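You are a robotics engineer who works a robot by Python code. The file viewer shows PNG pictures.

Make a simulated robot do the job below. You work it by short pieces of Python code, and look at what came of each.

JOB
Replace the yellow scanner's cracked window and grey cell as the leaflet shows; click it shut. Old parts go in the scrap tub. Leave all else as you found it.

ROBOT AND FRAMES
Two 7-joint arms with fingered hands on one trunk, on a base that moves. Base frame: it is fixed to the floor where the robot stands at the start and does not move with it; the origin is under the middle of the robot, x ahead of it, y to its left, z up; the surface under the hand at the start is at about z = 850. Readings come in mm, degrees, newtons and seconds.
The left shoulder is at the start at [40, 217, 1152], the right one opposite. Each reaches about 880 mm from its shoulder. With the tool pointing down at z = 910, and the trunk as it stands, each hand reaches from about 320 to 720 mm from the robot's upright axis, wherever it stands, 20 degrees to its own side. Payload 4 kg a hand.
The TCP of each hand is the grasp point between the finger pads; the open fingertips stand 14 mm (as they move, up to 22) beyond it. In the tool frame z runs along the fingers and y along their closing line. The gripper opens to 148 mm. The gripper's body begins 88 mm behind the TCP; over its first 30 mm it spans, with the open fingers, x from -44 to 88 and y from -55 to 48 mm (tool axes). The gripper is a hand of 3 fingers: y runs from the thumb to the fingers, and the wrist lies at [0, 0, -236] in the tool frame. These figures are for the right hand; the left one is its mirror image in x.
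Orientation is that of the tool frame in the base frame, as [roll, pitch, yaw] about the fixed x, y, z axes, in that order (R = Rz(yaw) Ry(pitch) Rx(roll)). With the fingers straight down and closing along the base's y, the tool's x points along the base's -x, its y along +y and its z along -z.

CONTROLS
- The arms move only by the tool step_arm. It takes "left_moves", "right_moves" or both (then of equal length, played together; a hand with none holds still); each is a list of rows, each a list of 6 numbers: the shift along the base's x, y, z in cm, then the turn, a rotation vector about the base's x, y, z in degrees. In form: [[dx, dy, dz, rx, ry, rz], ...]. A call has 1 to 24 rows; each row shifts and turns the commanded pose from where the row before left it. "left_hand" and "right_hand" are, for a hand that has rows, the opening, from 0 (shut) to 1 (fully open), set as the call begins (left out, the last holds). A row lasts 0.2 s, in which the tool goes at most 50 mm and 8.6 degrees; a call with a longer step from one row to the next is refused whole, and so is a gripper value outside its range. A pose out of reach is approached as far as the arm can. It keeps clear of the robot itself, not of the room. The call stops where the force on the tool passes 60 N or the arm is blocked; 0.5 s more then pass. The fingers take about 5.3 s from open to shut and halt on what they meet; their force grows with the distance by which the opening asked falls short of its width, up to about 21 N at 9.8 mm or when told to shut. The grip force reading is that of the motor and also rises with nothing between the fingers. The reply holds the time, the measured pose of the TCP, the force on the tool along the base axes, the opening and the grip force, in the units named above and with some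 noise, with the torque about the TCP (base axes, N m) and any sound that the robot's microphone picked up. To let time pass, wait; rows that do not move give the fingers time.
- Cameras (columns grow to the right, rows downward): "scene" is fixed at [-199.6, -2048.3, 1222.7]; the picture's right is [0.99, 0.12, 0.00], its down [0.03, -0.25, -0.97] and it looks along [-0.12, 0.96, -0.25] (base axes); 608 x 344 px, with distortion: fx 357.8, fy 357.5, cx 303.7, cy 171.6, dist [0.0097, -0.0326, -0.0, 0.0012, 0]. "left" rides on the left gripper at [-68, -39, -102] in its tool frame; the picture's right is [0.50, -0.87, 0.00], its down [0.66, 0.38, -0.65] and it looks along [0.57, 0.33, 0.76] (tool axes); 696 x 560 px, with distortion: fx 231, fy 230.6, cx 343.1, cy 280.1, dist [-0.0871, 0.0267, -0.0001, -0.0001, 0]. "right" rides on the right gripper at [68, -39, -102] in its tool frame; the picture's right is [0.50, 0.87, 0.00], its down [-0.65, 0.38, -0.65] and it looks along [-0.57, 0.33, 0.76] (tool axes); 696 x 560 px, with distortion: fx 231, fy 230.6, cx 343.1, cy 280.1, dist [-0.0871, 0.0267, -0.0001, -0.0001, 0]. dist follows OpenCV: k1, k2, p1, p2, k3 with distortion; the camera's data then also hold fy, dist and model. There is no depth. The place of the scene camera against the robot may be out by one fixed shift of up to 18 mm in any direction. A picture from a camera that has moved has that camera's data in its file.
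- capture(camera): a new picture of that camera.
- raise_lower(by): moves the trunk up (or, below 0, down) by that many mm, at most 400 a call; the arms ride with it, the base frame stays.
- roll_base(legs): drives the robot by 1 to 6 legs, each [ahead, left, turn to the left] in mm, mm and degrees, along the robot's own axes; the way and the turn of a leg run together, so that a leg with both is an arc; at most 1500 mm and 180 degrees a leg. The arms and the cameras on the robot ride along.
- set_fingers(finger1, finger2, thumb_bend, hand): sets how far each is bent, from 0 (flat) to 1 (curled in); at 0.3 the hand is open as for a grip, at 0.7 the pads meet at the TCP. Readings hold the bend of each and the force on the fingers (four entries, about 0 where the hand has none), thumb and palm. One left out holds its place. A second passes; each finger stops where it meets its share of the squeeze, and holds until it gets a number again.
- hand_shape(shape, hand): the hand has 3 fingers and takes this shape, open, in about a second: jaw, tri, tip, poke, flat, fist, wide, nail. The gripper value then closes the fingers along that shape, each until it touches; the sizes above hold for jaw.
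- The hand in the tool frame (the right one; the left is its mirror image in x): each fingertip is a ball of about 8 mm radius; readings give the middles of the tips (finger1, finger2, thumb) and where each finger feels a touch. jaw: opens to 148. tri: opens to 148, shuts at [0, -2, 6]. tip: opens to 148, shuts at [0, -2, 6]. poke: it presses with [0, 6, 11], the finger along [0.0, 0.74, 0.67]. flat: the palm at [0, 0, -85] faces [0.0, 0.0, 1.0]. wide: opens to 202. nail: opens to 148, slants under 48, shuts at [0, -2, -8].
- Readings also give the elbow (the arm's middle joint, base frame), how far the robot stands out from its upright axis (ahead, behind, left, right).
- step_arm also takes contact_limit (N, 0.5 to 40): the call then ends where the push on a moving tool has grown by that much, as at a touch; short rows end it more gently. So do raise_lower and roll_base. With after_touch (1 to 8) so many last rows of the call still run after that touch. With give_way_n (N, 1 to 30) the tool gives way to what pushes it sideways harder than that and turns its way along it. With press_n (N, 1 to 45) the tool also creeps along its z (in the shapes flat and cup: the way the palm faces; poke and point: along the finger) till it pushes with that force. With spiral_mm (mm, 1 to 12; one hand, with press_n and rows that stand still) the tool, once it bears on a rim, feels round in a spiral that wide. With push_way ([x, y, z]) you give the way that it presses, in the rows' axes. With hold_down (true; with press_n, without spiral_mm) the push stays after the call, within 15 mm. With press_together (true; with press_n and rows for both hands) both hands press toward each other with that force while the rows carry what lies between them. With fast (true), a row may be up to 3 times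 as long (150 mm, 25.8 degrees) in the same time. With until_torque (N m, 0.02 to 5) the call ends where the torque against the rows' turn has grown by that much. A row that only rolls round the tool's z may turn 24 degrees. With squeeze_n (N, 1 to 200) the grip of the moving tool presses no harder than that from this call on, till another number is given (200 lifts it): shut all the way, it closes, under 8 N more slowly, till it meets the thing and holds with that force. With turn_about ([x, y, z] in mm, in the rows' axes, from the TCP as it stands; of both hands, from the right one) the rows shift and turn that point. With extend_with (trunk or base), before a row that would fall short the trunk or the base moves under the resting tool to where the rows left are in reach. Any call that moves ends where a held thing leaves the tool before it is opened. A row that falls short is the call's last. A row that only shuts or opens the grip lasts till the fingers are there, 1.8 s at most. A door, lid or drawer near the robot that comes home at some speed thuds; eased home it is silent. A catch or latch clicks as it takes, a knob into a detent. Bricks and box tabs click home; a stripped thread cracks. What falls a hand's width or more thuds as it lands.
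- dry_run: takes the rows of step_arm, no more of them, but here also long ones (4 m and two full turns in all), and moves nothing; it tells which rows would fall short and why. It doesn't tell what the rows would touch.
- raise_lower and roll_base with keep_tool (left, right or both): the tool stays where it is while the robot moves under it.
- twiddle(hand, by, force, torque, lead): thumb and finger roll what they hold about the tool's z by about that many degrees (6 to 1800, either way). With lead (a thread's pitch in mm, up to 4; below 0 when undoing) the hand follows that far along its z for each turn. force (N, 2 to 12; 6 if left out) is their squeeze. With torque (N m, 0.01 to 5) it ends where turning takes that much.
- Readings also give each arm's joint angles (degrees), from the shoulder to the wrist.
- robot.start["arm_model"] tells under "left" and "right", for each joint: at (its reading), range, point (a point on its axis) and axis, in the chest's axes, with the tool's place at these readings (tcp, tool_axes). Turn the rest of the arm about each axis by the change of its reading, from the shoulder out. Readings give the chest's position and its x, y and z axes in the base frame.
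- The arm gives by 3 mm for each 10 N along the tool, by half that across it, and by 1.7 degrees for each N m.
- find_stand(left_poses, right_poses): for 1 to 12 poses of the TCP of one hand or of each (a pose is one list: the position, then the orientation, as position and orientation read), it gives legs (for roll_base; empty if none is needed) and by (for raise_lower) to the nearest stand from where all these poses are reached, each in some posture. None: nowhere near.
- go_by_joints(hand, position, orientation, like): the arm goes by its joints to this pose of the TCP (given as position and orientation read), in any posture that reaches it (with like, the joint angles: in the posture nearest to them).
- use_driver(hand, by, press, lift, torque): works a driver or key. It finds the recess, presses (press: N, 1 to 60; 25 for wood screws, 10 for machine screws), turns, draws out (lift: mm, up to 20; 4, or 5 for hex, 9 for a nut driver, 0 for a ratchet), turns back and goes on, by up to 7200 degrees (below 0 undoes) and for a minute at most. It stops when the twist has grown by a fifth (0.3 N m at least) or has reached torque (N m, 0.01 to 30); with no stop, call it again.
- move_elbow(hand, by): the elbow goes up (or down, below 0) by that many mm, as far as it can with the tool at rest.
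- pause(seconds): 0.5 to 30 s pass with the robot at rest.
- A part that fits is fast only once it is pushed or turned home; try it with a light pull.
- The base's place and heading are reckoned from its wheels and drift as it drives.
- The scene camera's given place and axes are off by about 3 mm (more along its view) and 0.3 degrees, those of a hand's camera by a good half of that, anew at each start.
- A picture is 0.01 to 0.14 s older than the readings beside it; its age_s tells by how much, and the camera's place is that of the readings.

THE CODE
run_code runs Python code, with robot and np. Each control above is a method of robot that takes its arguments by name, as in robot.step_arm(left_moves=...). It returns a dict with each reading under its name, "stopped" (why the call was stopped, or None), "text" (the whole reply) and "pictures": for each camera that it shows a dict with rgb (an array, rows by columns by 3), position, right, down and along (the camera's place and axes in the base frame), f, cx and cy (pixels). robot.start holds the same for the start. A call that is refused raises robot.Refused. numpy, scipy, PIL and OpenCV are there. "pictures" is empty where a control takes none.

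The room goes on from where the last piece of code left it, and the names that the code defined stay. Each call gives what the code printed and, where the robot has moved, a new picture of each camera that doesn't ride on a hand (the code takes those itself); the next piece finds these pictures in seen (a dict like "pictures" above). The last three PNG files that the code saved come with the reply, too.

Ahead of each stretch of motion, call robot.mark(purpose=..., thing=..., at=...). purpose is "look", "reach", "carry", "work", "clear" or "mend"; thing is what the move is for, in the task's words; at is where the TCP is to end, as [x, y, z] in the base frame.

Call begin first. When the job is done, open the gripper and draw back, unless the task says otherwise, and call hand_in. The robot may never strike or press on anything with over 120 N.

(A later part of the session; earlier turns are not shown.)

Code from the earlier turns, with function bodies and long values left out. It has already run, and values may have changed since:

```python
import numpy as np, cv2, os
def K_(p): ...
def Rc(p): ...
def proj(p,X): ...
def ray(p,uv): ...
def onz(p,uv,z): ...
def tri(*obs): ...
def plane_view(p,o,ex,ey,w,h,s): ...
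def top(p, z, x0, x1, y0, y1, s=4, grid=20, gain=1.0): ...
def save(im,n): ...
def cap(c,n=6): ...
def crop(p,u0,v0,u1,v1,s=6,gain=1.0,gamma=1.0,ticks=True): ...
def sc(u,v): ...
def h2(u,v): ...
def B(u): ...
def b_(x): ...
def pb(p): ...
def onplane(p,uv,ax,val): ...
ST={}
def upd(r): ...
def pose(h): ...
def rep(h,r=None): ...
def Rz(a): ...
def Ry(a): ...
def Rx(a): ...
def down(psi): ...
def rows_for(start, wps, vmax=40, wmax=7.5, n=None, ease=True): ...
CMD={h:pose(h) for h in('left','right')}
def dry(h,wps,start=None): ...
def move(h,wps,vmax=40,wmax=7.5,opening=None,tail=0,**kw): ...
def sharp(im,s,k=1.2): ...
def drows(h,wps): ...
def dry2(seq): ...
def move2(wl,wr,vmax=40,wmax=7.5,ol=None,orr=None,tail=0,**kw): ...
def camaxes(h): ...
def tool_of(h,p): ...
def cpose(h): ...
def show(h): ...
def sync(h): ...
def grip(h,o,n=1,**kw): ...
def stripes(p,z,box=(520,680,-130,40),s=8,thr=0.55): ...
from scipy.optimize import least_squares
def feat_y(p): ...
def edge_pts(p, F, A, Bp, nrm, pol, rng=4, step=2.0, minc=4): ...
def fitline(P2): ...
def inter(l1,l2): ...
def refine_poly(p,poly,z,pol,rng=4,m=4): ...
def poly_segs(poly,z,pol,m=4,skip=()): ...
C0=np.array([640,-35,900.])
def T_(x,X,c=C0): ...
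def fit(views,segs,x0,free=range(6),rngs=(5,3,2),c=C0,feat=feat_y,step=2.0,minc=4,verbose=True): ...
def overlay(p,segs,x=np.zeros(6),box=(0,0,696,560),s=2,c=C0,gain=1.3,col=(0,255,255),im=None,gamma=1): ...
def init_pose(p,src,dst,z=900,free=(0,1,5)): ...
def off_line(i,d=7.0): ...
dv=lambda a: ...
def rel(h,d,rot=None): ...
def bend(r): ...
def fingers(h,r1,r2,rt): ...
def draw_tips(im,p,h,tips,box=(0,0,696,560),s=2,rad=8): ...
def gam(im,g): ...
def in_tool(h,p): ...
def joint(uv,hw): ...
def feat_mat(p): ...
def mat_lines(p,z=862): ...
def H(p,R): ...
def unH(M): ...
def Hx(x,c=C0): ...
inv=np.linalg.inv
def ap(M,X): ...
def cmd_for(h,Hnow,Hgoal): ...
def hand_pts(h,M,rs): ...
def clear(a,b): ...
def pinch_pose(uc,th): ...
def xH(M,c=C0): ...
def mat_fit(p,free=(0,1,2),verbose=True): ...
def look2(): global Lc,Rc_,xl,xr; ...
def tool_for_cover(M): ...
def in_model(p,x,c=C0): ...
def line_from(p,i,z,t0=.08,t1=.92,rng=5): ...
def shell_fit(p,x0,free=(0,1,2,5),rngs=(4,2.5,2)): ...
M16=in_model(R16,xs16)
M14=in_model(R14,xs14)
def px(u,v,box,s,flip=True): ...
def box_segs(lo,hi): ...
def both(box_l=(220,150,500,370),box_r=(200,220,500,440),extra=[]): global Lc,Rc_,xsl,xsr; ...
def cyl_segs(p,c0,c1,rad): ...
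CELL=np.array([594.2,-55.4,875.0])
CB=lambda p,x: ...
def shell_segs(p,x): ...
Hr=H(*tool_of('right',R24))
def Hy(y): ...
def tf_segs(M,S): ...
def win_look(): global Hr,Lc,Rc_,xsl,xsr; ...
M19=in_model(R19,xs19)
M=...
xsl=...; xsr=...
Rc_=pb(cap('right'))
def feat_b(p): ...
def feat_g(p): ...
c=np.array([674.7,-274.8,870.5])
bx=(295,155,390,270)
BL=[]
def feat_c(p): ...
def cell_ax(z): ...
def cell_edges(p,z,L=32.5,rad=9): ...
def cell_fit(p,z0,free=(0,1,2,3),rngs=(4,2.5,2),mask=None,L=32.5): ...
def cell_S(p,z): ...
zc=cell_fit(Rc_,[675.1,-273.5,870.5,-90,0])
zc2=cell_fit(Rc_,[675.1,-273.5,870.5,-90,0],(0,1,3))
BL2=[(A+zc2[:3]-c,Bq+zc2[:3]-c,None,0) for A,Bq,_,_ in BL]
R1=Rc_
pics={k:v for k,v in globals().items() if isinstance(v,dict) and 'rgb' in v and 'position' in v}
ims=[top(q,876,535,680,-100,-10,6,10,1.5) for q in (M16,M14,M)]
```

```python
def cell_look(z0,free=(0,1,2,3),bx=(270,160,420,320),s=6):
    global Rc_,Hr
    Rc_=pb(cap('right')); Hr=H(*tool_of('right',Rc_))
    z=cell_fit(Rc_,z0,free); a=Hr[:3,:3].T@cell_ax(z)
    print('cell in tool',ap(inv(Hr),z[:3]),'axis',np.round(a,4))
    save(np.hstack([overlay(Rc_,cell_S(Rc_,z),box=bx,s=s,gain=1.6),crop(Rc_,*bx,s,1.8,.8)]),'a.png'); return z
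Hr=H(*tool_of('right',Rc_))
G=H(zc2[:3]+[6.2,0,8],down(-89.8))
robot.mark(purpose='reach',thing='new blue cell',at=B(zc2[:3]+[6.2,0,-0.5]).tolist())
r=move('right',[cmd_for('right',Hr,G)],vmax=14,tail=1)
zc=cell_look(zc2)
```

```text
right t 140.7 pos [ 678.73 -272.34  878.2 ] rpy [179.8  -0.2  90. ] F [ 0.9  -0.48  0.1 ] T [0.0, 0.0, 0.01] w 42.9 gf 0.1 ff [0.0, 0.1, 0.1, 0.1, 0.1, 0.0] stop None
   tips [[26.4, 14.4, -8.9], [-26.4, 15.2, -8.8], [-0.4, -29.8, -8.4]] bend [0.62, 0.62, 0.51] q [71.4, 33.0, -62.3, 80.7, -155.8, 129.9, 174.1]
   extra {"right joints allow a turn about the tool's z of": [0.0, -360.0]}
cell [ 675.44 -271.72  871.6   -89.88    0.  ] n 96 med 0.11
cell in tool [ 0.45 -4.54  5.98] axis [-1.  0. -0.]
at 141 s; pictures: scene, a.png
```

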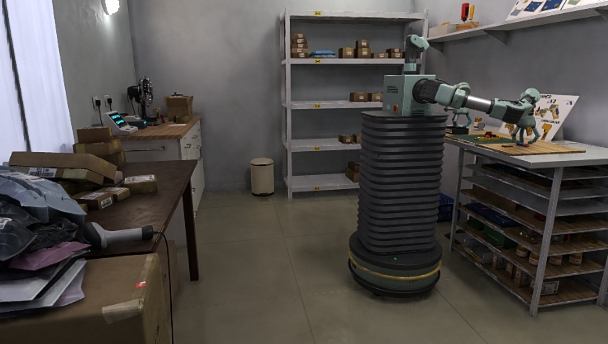

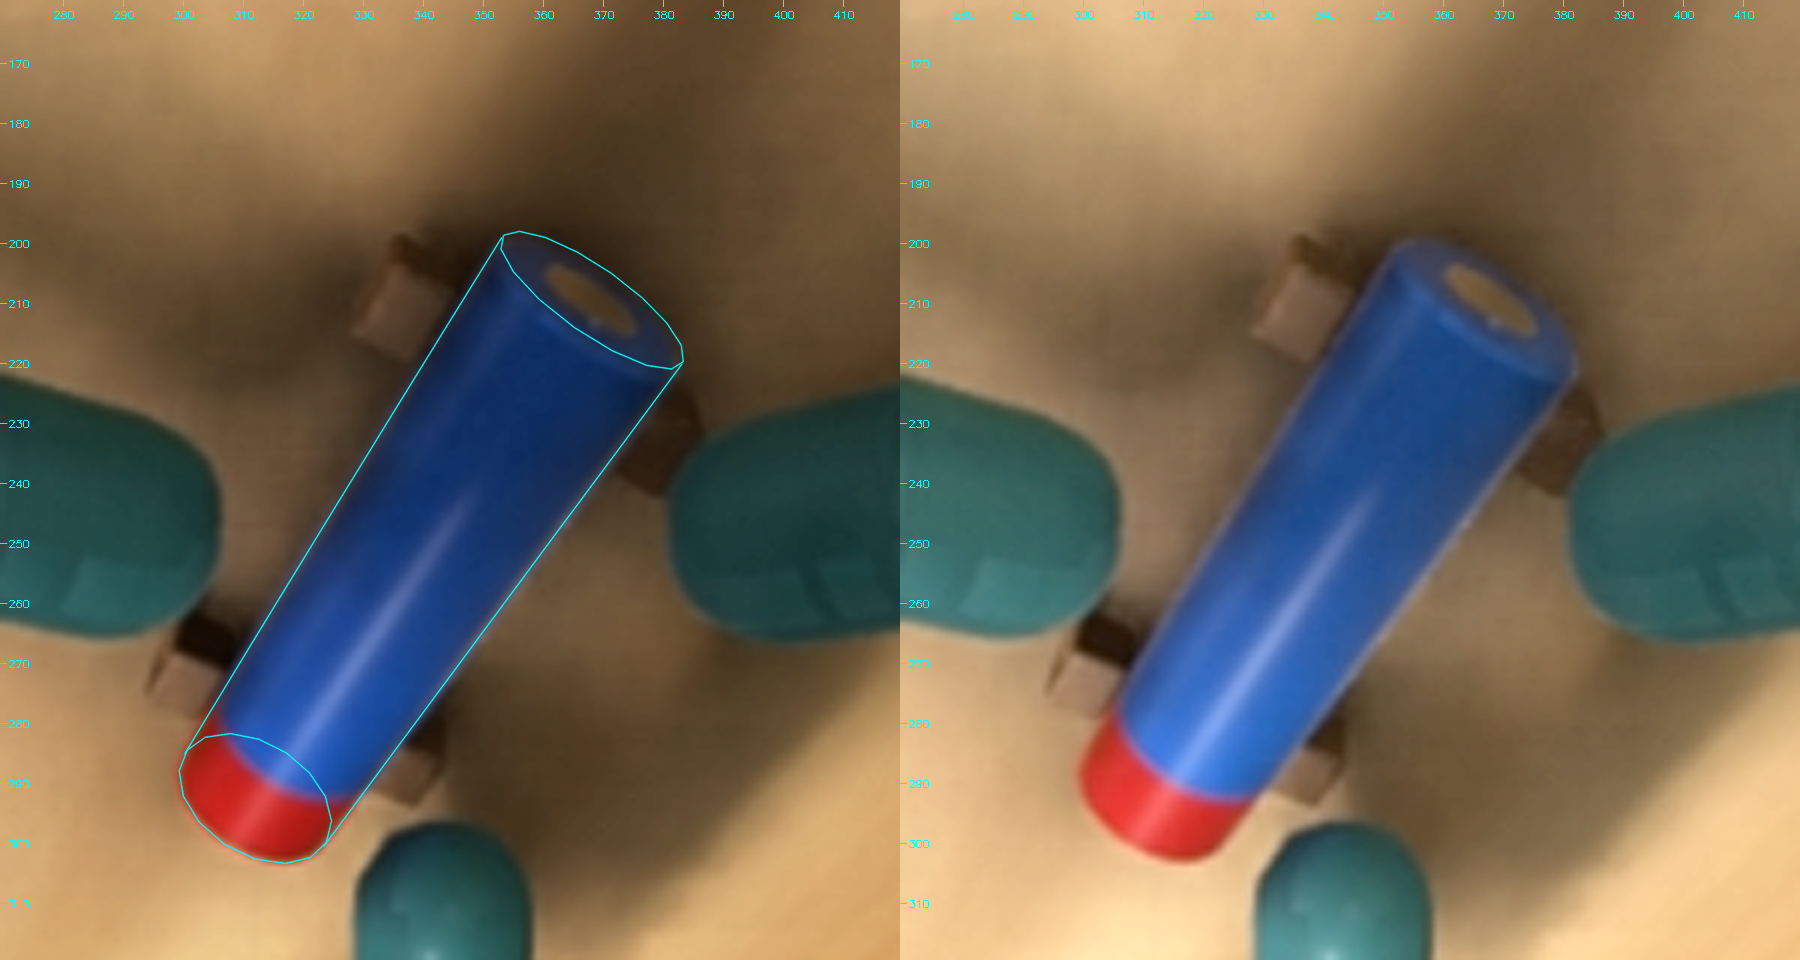

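```python
r=move('right',[rel('right',[1.5,0,-7.5])],vmax=3,contact_limit=2.5,tail=1)
zc=cell_look(zc)
ct=ap(inv(Hr),zc[:3])
if -3.5<ct[2]<0.3:
    r=grip('right',0.0,3,squeeze_n=6)
    zc=cell_look(zc)
```

```text
right t 141.8 pos [ 680.96 -272.92  871.  ] rpy [179.8  -0.2  90. ] F [-0.78  0.87 -0.6 ] T [-0.01, 0.01, 0.01] w 42.9 gf 0.0 ff [0.0, 0.0, 0.1, 0.0, 0.0, 0.0] stop None
   tips [[26.4, 14.4, -8.9], [-26.4, 15.2, -8.8], [-0.4, -29.8, -8.4]] bend [0.62, 0.62, 0.51] q [70.6, 32.8, -62.0, 80.0, -156.1, 129.2, 174.0]
   extra {"right joints allow a turn about the tool's z of": [0.0, -360.0]}
cell [ 674.93 -271.87  872.6   -89.77    0.  ] n 97 med 0.12
cell in tool [ 0.95 -6.09 -0.87] axis [-1.  0. -0.]
right t 144.6 pos [ 680.96 -272.92  871.6 ] rpy [179.7  -0.1  90. ] F [ 3.52 -0.45  0.6 ] T [0.02, -0.01, -0.06] w 16.3 gf 6.3 ff [2.9, 7.2, 0.0, 0.0, 6.3, 0.0] stop None
   tips [[13.1, 9.1, -11.4], [-4.8, 9.5, -7.4], [0.3, -20.2, -7.9]] bend [0.72, 0.74, 0.57] q [70.6, 32.8, -62.0, 80.1, -156.2, 129.2, 174.1]
   extra {'left_mean force': [-0.16, -0.12, -0.17], 'right_mean force': [2.18, 0.22, 0.17], 'right_touch': [[10.1, 3.5, -2.7], [-2.7, 1.7, 0.0], [0.4, -15.7, -1.3]], "right joints allow a turn about the tool's z of": [0.0, -360.0]}
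cell [ 674.38 -268.64  874.04  -89.92    0.  ] n 80 med 0.19
cell in tool [ 4.36 -7.27 -2.04] axis [-1. -0. -0.]
at 145 s; pictures: scene, a.png
```

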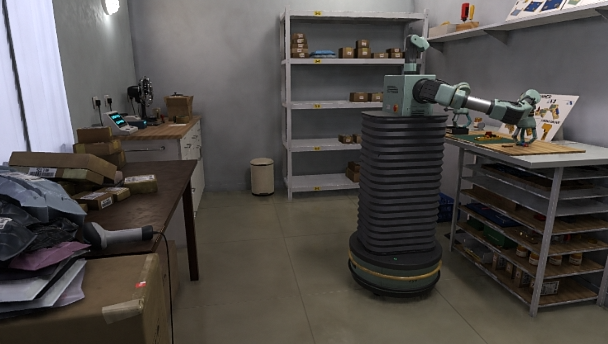

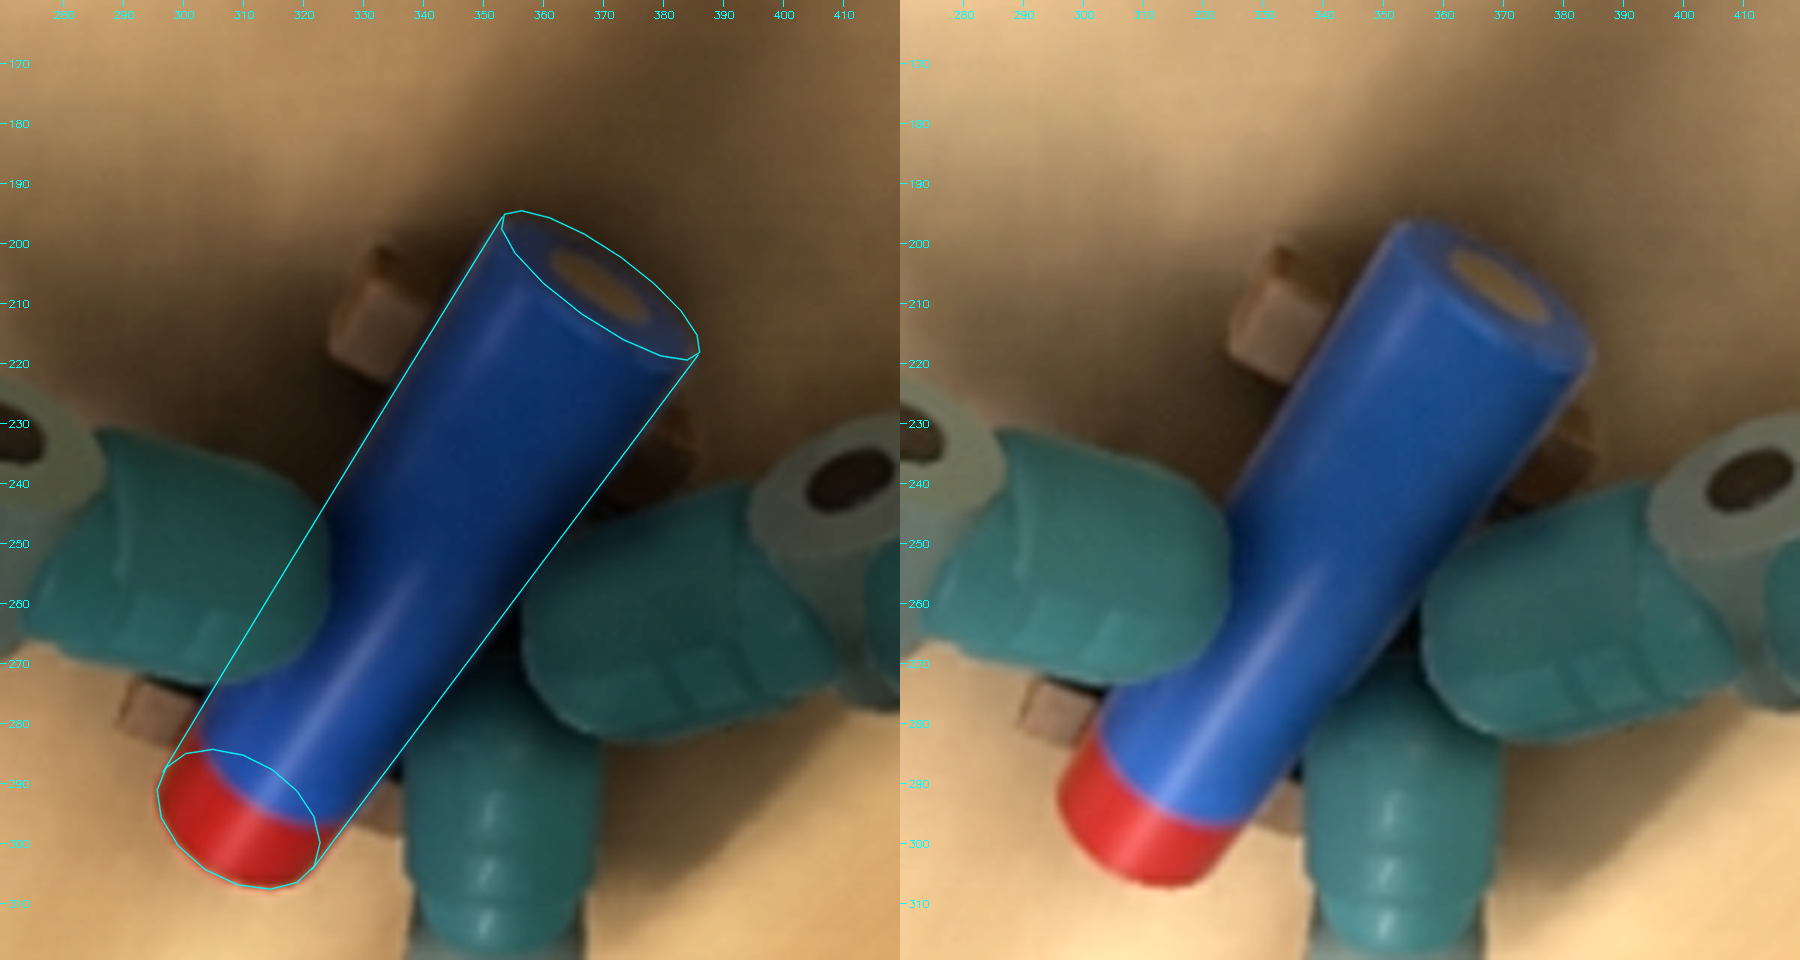

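```python
robot.mark(purpose='carry',thing='new blue cell',at=B(T_(xsr,CELL)+[0,6,-1]).tolist())
r=move('right',[rel('right',[0,0,36])],vmax=7)
zc=cell_look(zc+[0,0,36,0,0],(0,1,2,3))
print(ST['right_touch'])
```

```text
right t 146.2 pos [ 679.95 -272.82  905.9 ] rpy [179.8  -0.1  90. ] F [ 0.49 -0.46 -0.7 ] T [-0.01, 0.0, 0.01] w 15.5 gf 5.9 ff [1.4, 5.8, 0.1, 0.1, 7.1, 0.1] stop None
   tips [[12.2, 7.5, -11.3], [-4.0, 7.4, -7.7], [-0.3, -21.2, -6.2]] bend [0.72, 0.74, 0.57] q [74.9, 33.3, -63.3, 80.5, -155.0, 132.7, 172.8]
   extra {'right_touch': [[9.5, 0.1, -3.6], [-2.2, 2.0, -1.1], [2.6, -14.7, -2.9]], "right joints allow a turn about the tool's z of": [0.0, -360.0]}
cell [ 671.39 -267.59  910.62  -89.65    0.  ] n 71 med 0.25
cell in tool [ 6.16 -8.39 -3.82] axis [-1.    0.01 -0.  ]
[[9.5, 0.1, -3.6], [-2.2, 2.0, -1.1], [2.6, -14.7, -2.9]]
at 146 s; pictures: scene, a.png
```

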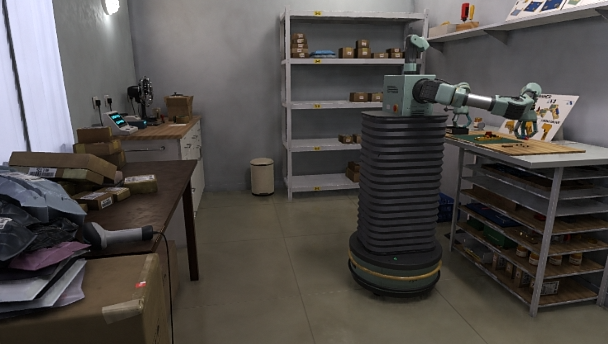

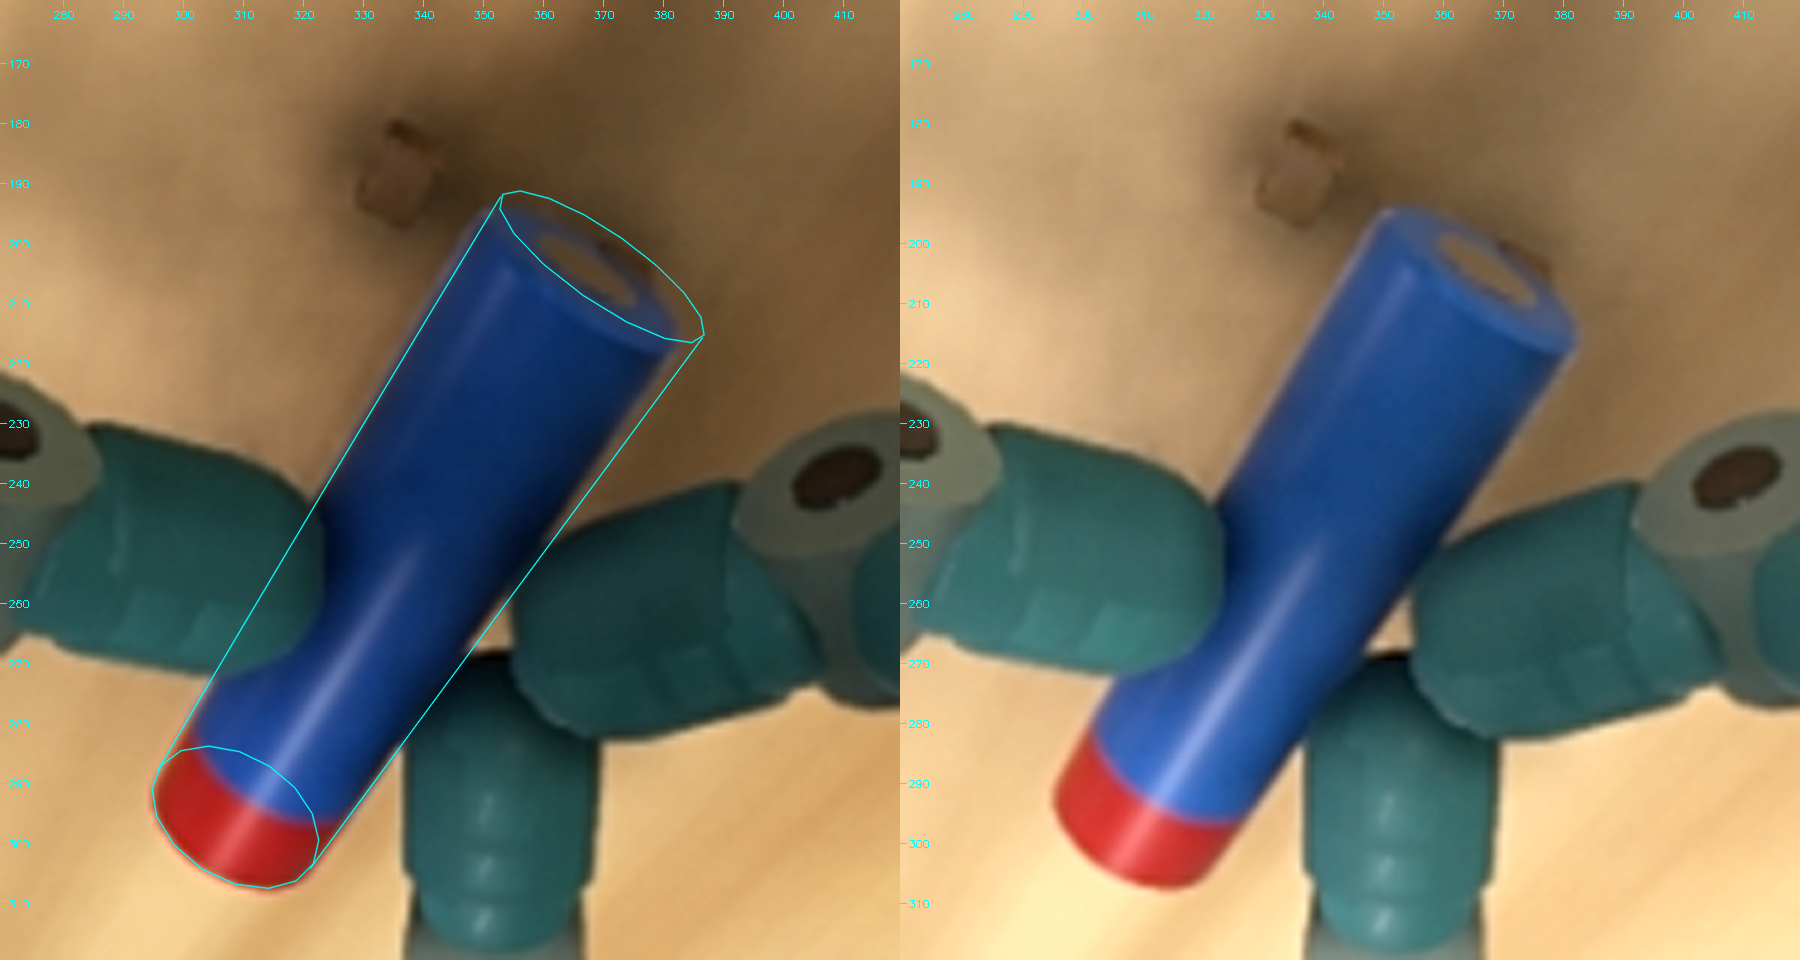

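```python
def cell_edges(p,z,L=32.3,rad=9,Lr=22.0):
    c=z[:3];a=cell_ax(z); S=cyl_segs(p,c-L*a,c+L*a,rad); S2=cyl_segs(p,c-L*a,c+Lr*a,rad); S3=cyl_segs(p,c-L*a,c+L*a,rad-.3); E=[]
    for A,Bq,o,_ in S[:2]:
        E.append((A+2*a,Bq-13*a,o,-1,'b')); E.append((Bq-8*a,Bq-1.5*a,o,-1,'r'))
    near=(p['position']-(c-L*a))@(-a)>0; far=(p['position']-(c+L*a))@a>0
    for i in(0,1,2,13,14,15):
        j=(i+8)%16
        E.append((*S3[2+(j if near else i)][:2],-a,-1,'b')); E.append((*S3[18+(j if far else i)][:2],a,-1,'r')); E.append((*S2[18+i][:2],a,1,'x'))
    return E
def feats_cell(p):
    a=p['rgb'].astype(np.float32); R_,G_,B_=a[...,0],a[...,1],a[...,2]
    teal=((G_>R_*1.25)&(B_<G_*1.25)).astype(np.uint8); teal=cv2.dilate(cv2.morphologyEx(teal,cv2.MORPH_OPEN,np.ones((3,3))),np.ones((7,7)))
    return {'b':B_-.75*G_,'r':R_-1.35*G_,'x':R_-B_},teal
def cell_fit(ps,z0,free=(0,1,2,3),rngs=(5,3,2),**kw):
    if isinstance(ps,dict): ps=[ps]
    FF=[feats_cell(p) for p in ps]; z=np.array(z0,float); free=list(free)
    for rng in rngs:
        obs=[[(i,t,uv,nn) for i,(A,Bq,o,pol,k) in enumerate(cell_edges(p,z,**kw)) for t,uv,nn in edge_pts(p,F[k],A,Bq,o,pol,rng,1.5,3) if not FMASK(p,uv)] for p,(F,m) in zip(ps,FF)]
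        def res(y):
            q=z.copy();q[free]=y; out=[]
            for p,ob in zip(ps,obs):
                E=cell_edges(p,q,**kw); out+=[(proj(p,E[i][0]+(E[i][1]-E[i][0])*t)-uv)@nn for i,t,uv,nn in ob]
            return np.array(out)
        s=least_squares(res,z[free],loss='soft_l1',f_scale=.4); z[free]=s.x
    global OBS; OBS=obs
    print('cell',z,'n',len(s.fun),'med',round(np.median(abs(s.fun)),2),'rms',round(np.sqrt(np.mean(s.fun**2)),2)); return z
TEAL=feats_cell(Rc_)[1]
FMASK=lambda p,uv: False
for Lr in(21.5,22,22.5): print(Lr,end=' '); cell_fit(R1,zc2,(0,1,2,3,4),Lr=Lr)
FMASK=lambda p,uv: TEAL[int(round(uv[1])),int(round(uv[0]))]>0
for Lr in(21.5,22,22.5): print(Lr,end=' '); zz=cell_fit(Rc_,zc,(0,1,2,3,4),Lr=Lr)
zz=cell_fit(Rc_,zc,(0,1,2,3,4)); print(ap(inv(Hr),zz[:3]),Hr[:3,:3].T@cell_ax(zz)*57.3)
bx=(270,160,420,320); im=overlay(Rc_,cell_S(Rc_,zz),box=bx,s=6,gain=1.6)
for i,t,uv,nn in OBS[0]: cv2.circle(im,tuple(np.round((uv-bx[:2]+.5)*6).astype(int).tolist()),2,(255,255,0),-1)
save(im,'a.png')
Lc=pb(cap('left')); save(overlay(Lc,CB(Lc,xsl),xsl,(0,200,400,560),3)[::-1,::-1].copy(),'b.png')
```

```text
21.5 cell [ 674.43 -274.65  872.03  -88.18   -8.11] n 110 med 0.24 rms 0.45
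22 cell [ 674.43 -274.64  872.04  -88.16   -8.19] n 110 med 0.25 rms 0.49
22.5 cell [ 674.42 -274.64  872.07  -88.14   -8.28] n 110 med 0.25 rms 0.53
21.5 cell [ 671.32 -269.12  909.56  -88.89    0.75] n 83 med 0.18 rms 0.43
22 cell [ 671.51 -269.27  908.88  -89.1     1.67] n 84 med 0.23 rms 0.44
22.5 cell [ 671.68 -269.42  908.23  -89.31    2.58] n 84 med 0.35 rms 0.48
cell [ 671.51 -269.27  908.88  -89.1     1.67] n 84 med 0.23 rms 0.44
[ 4.48 -8.28 -2.08] [-57.27   0.85  -1.78]
at 146 s; pictures: a.png, b.png
```

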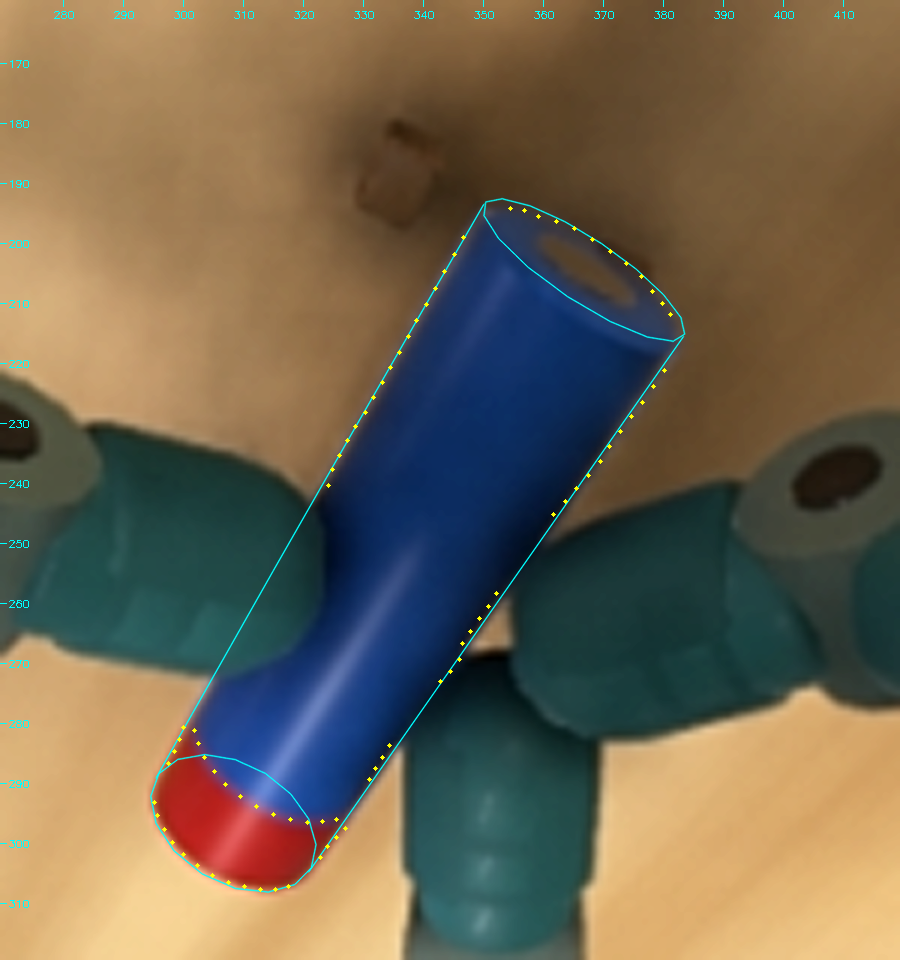

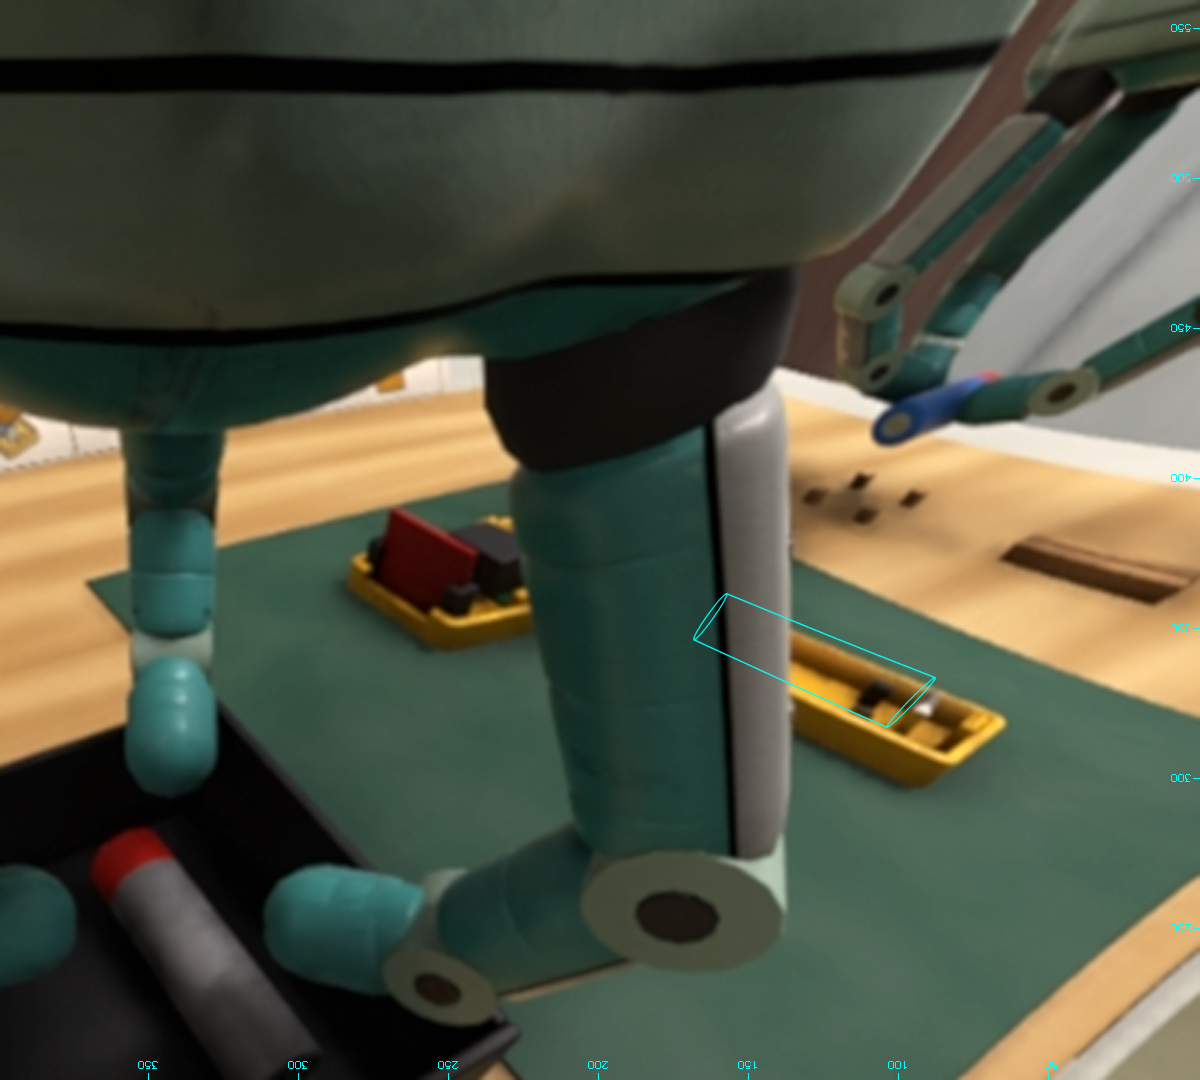

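```python
Lc=pb(cap('left',10))
TEALL=feats_cell(Lc)[1]
bl=(50,395,120,450)
FMASK=lambda p,uv: False
z0=zz.copy(); z0[:3]+=[1,-2,0]
zl=cell_fit(Lc,z0,(0,2,3,4),rngs=(3,2,1.5))
zl0=zl.copy(); zl0[3:]=[-89.1,0]; zl0=cell_fit(Lc,zl0,(0,2),rngs=(2,1.5))
save(np.hstack([overlay(Lc,cell_S(Lc,zl),box=bl,s=9,gain=1.3),overlay(Lc,cell_S(Lc,zl0),box=bl,s=9,gain=1.3),crop(Lc,*bl,9,1.3)])[::-1,::-1].copy(),'b.png')
FMASK=lambda p,uv: TEAL[int(round(uv[1])),int(round(uv[0]))]>0
```

```text
cell [ 672.8  -271.27  906.98  -85.84    1.89] n 93 med 0.51 rms 0.56
cell [ 671.6  -271.27  906.57  -89.1     0.  ] n 77 med 0.28 rms 0.47
at 146 s; pictures: b.png
```

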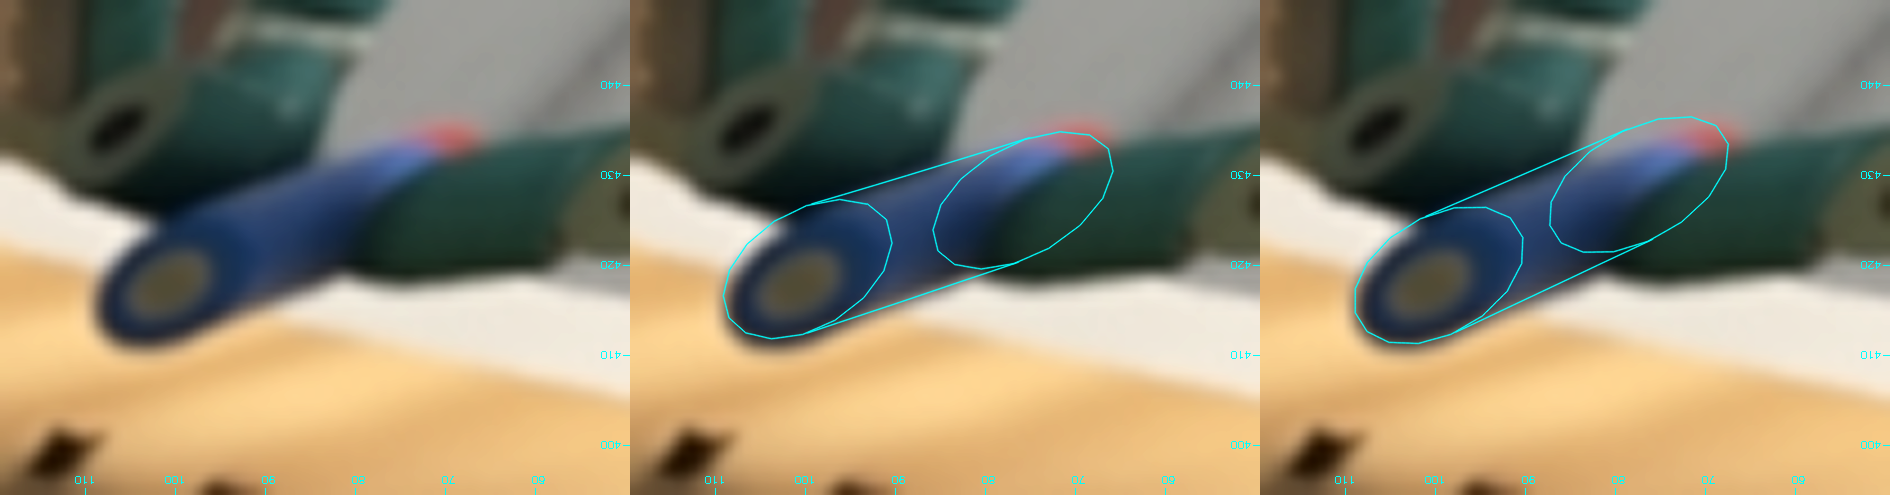

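```python
zz[4]=0.3; zz=cell_fit(Rc_,zz,(0,1,2,3),Lr=21.5)
def Hcell(z): return H(z[:3],Rz(z[3])@Ry(-z[4]))
def zcell(M): a=M[:3,0]; return np.r_[M[:3,3],np.degrees(np.arctan2(a[1],a[0])),np.degrees(np.arcsin(a[2]))]
HC=inv(Hr)@Hcell(zz); print(np.round(HC,3))
SEAT=H(CELL,Rz(9.1))
G=Hx(xsr)@H([0,0,20],np.eye(3))@SEAT@inv(HC)
w=cmd_for('right',Hr,G); print(w[0])
mid=((CMD['right'][0]+w[0])/2+[0,0,14],down(-39))
print(clear(hand_pts('right',G,(14,14,20)),hand_pts('left',H(*CMD['left']),(27,27,27))))
r=move('right',[mid,w],vmax=20,wmax=5.2,tail=1)
def seat_look(bx=(265,165,425,330)):
    global Rc_,Hr,xsr,HC
    Rc_=pb(cap('right')); Hr=H(*tool_of('right',Rc_))
    z=cell_fit(Rc_,zcell(Hr@HC),(0,1,2,3),Lr=21.5); HC=inv(Hr)@Hcell(z); print('in tool',HC[:3,3],np.round(HC[:3,0]*57.3,1))
    im=overlay(Rc_,shell_segs(Rc_,xsr)+CB(Rc_,xsr),xsr,bx,6,gain=1.6)
    save(np.hstack([overlay(Rc_,cell_S(Rc_,z),box=bx,s=6,im=im,col=(255,0,255)),crop(Rc_,*bx,6,1.8,.8)]),'a.png')
    print('off seat',zcell(inv(Hx(xsr)@SEAT)@Hcell(z)))
seat_look(); save(overlay(Rc_,shell_segs(Rc_,xsr),xsr),'b.png')
```

```text
cell [ 671.27 -269.06  909.76  -88.77    0.3 ] n 83 med 0.2 rms 0.44
[[-1.    0.02  0.01  4.7 ]
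 [ 0.02  1.    0.   -8.52]
 [-0.01  0.   -1.   -2.96]
 [ 0.    0.    0.    1.  ]]
[598.73 -54.13 893.42]
[(112.5, 'wrist', 'wrist'), (134.1, 'wrist', 'palm'), (140.8, 'palm', 'wrist'), (144.2, 'palm', 'palm')]
right t 151.4 pos [599.47 -54.13 892.6 ] rpy [ 179.8   -0.4 -169.5] F [ 0.21  0.35 -0.6 ] T [0.01, -0.01, 0.0] w 15.4 gf 6.0 ff [1.4, 5.9, 0.0, 0.0, 7.0, 0.0] stop None
   tips [[12.2, 7.5, -11.3], [-4.0, 7.4, -7.7], [-0.3, -21.2, -6.2]] bend [0.72, 0.74, 0.57] q [81.6, 14.5, -81.4, 91.8, -138.0, 118.9, 115.1]
   extra {'right_touch': [[10.2, 0.7, -3.4], [-1.9, 2.0, -0.7], [1.2, -15.4, -2.0]], "right joints allow a turn about the tool's z of": [70.0, -300.0]}
cell [596.26 -64.22 895.87  11.7    0.09] n 80 med 0.13 rms 0.28
in tool [ 4.89 -8.58 -3.19] [-57.3   1.2  -0.4]
off seat [ 1.24  0.36 20.54 -0.13  0.09]
at 151 s; pictures: scene, a.png, b.png
```

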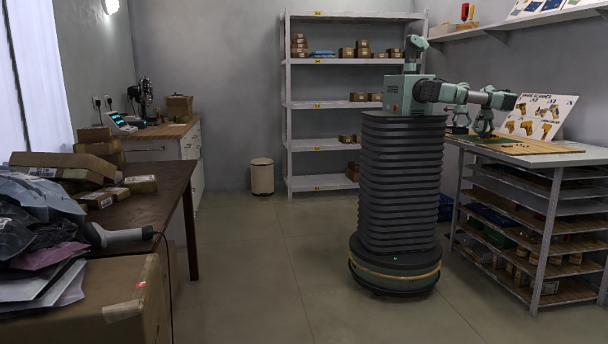

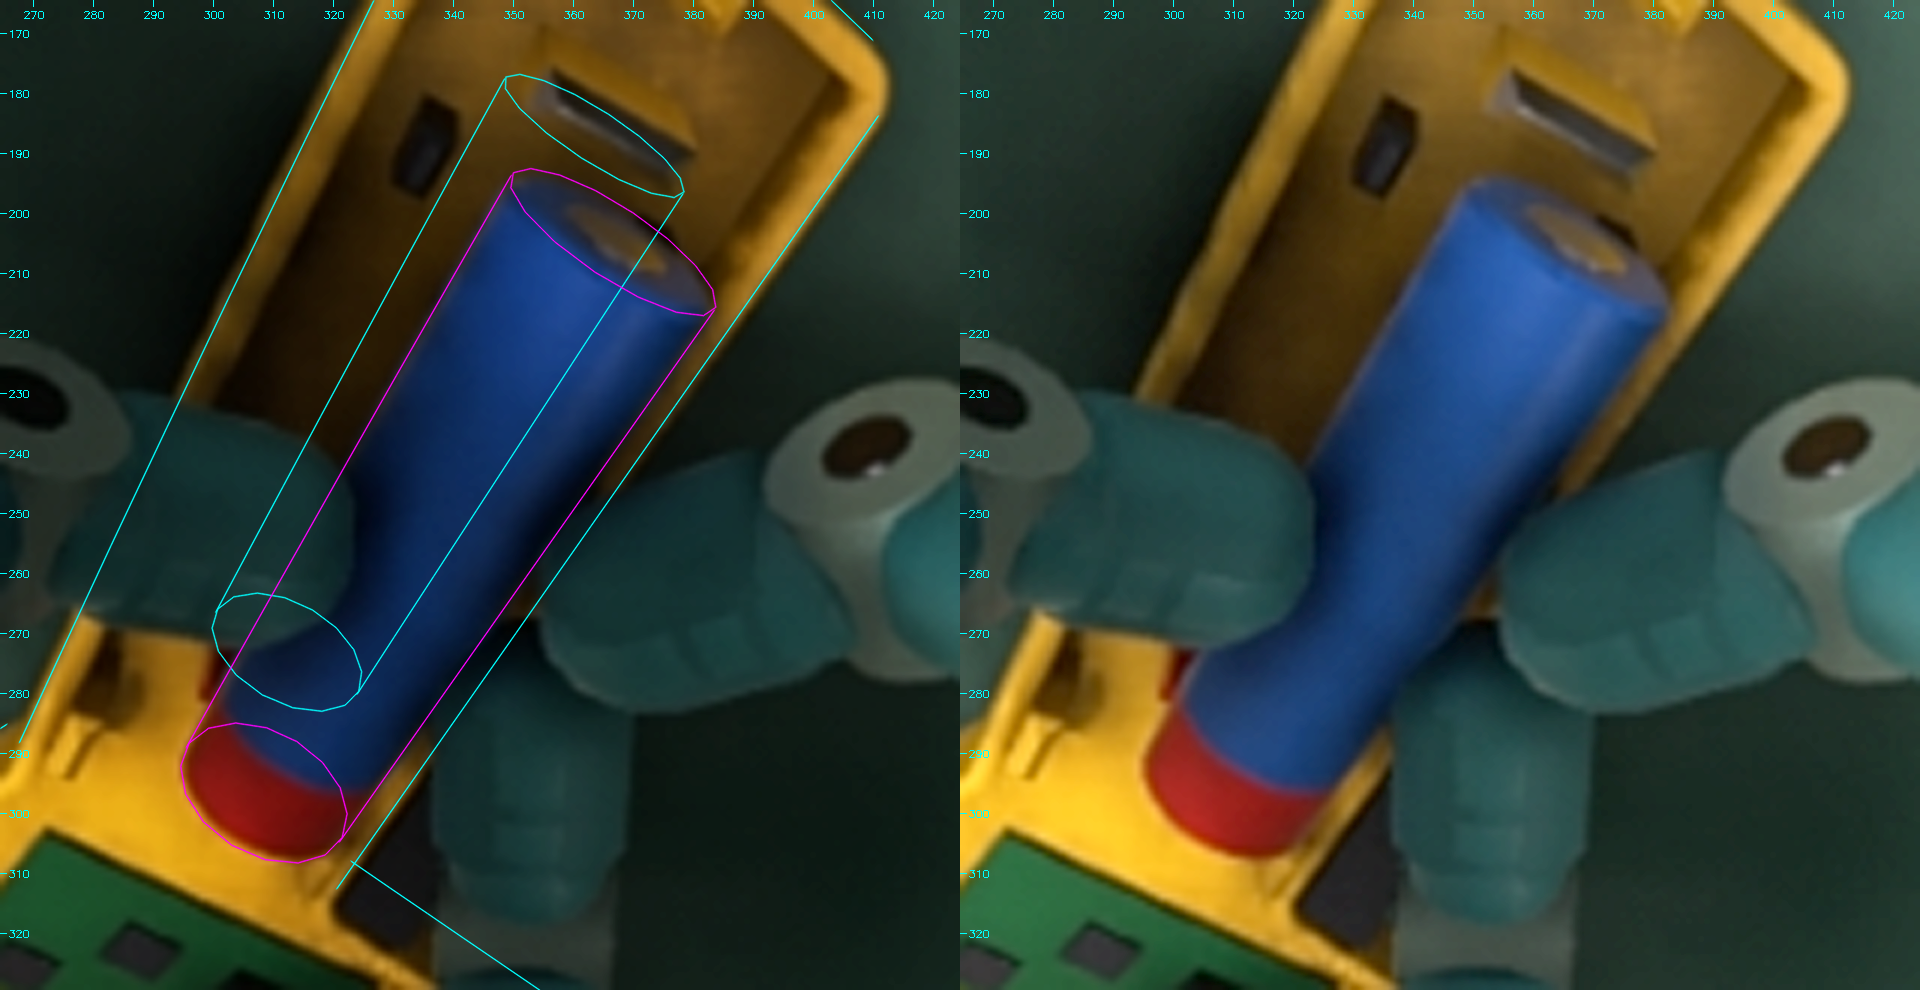

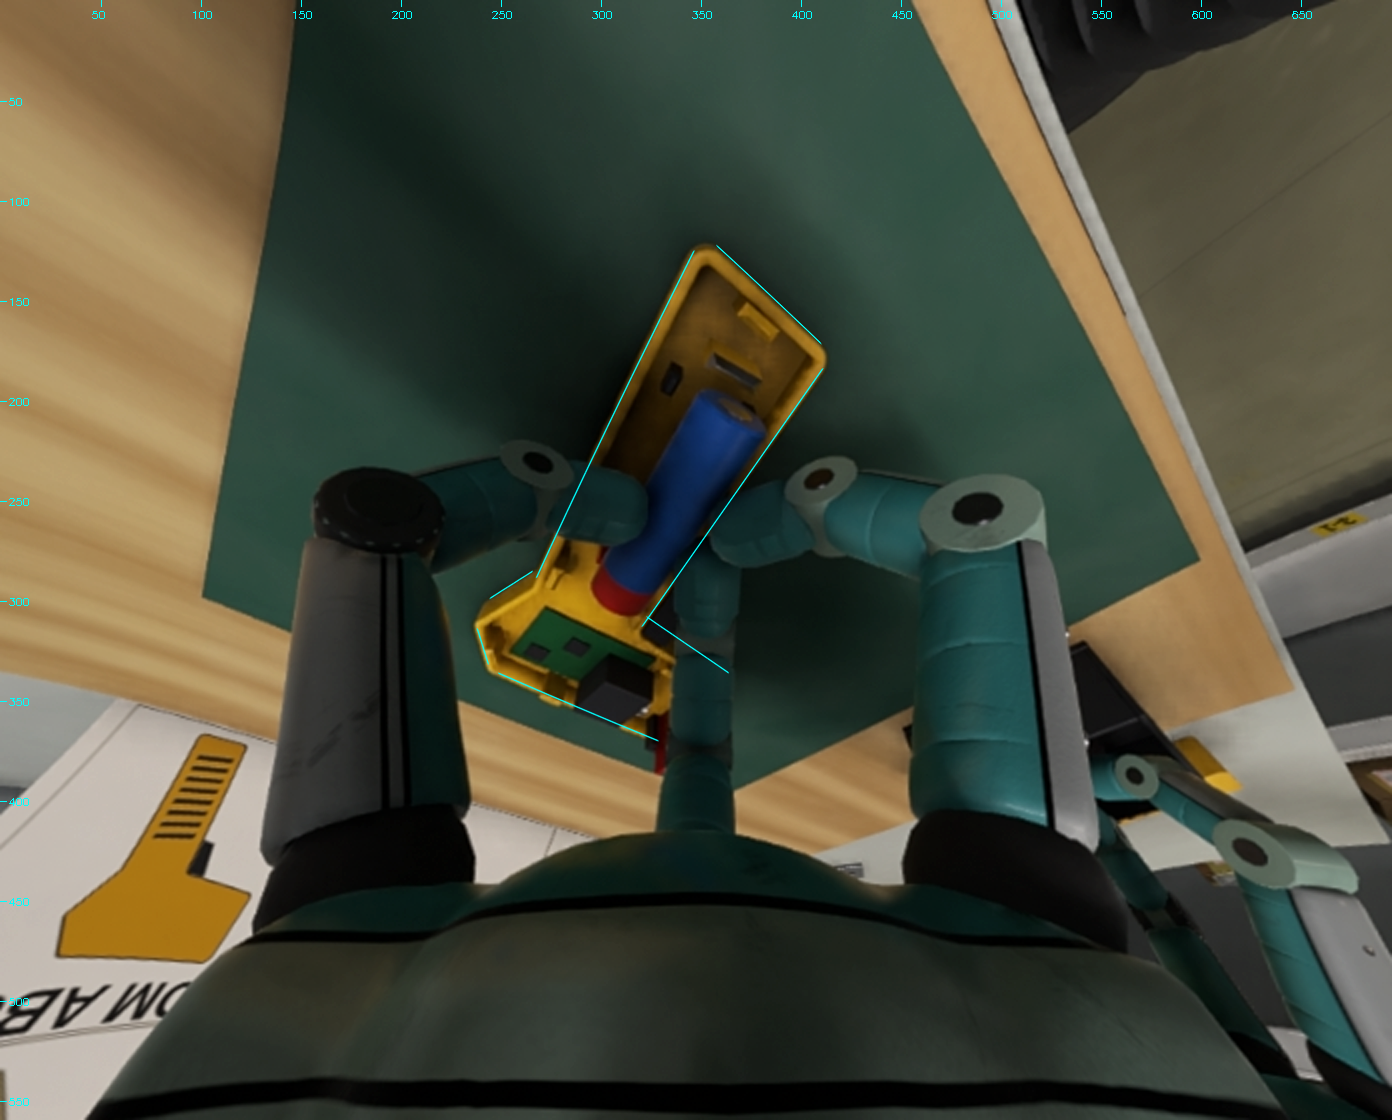

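```python
def sub_segs(p,segs,x,mask,c=C0):
    out=[]
    for A,Bq,n,pol in segs:
        m=max(1,int(np.linalg.norm(Bq-A)/5))
        for i in range(m):
            a=A+(Bq-A)*i/m;b=A+(Bq-A)*(i+1)/m
            uv=proj(p,T_(x,np.array([a,b]),c)).round().astype(int)
            if all(0<=u<696 and 0<=v<560 and not mask[v,u] for u,v in uv): out.append((a,b,n,pol))
    return out
MK=np.zeros((560,696),np.uint8)
for poly in([(130,430),(155,230),(265,215),(328,232),(328,276),(220,290),(240,430)],[(350,240),(410,222),(530,235),(560,430),(450,430),(455,290),(372,290),(372,420),(325,420),(330,265)],[(345,188),(388,212),(322,314),(290,295)]):
    cv2.fillPoly(MK,[np.array(poly,np.int32)],1)
def shell_fit_m(p,x0,free=(0,1,2,5)): return fit(p,sub_segs(p,shell_segs(p,x0),x0,MK),x0,free,(4,2.5,2),minc=6)
xsr=shell_fit_m(Rc_,xsr); x6=shell_fit_m(Rc_,xsr,range(6))
print('off seat',zcell(inv(Hx(xsr)@SEAT)@Hr@HC),zcell(inv(Hx(x6)@SEAT)@Hr@HC))
def in_frame(p,M):
    M=inv(M); q=dict(p); q['position']=ap(M,p['position'])
    for k in('right','down','along'): q[k]=M[:3,:3]@p[k]
    return q
M25=in_model(Rc_,xsr)
PL=box_segs([-35.5,-7,-9],[-33.5,7,5])+box_segs([33.5,-7,-9],[35.5,7,5])
ims=[]
for q in(M25,M,M19,M14):
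    q=in_frame(q,SEAT); col=[]
    print(np.round(q['position']))
    for e in(-34.5,34.5):
        u,v=proj(q,np.array([e,0,0.])).round().astype(int); u=np.clip(u,25,670); v=np.clip(v,25,530)
        col.append(overlay(q,PL,box=(u-25,v-25,u+25,v+25),s=9,gain=1.7))
    ims.append(np.vstack(col))
save(np.hstack(ims),'a.png')
```

```text
fit [ 0.33 -7.58  1.74  0.    0.    2.82] n 85 med 0.24
fit [ 0.55 -7.91  2.4   0.49  0.57  2.88] n 87 med 0.08
off seat [ 0.86  0.83 19.14 -0.22  0.09] [ 0.76  1.18 18.19 -0.27  0.58]
[-62. -28. 118.]
[ 50.  46. 155.]
[ 148. -143.  134.]
[-137.    6.  147.]
at 151 s; pictures: a.png
```

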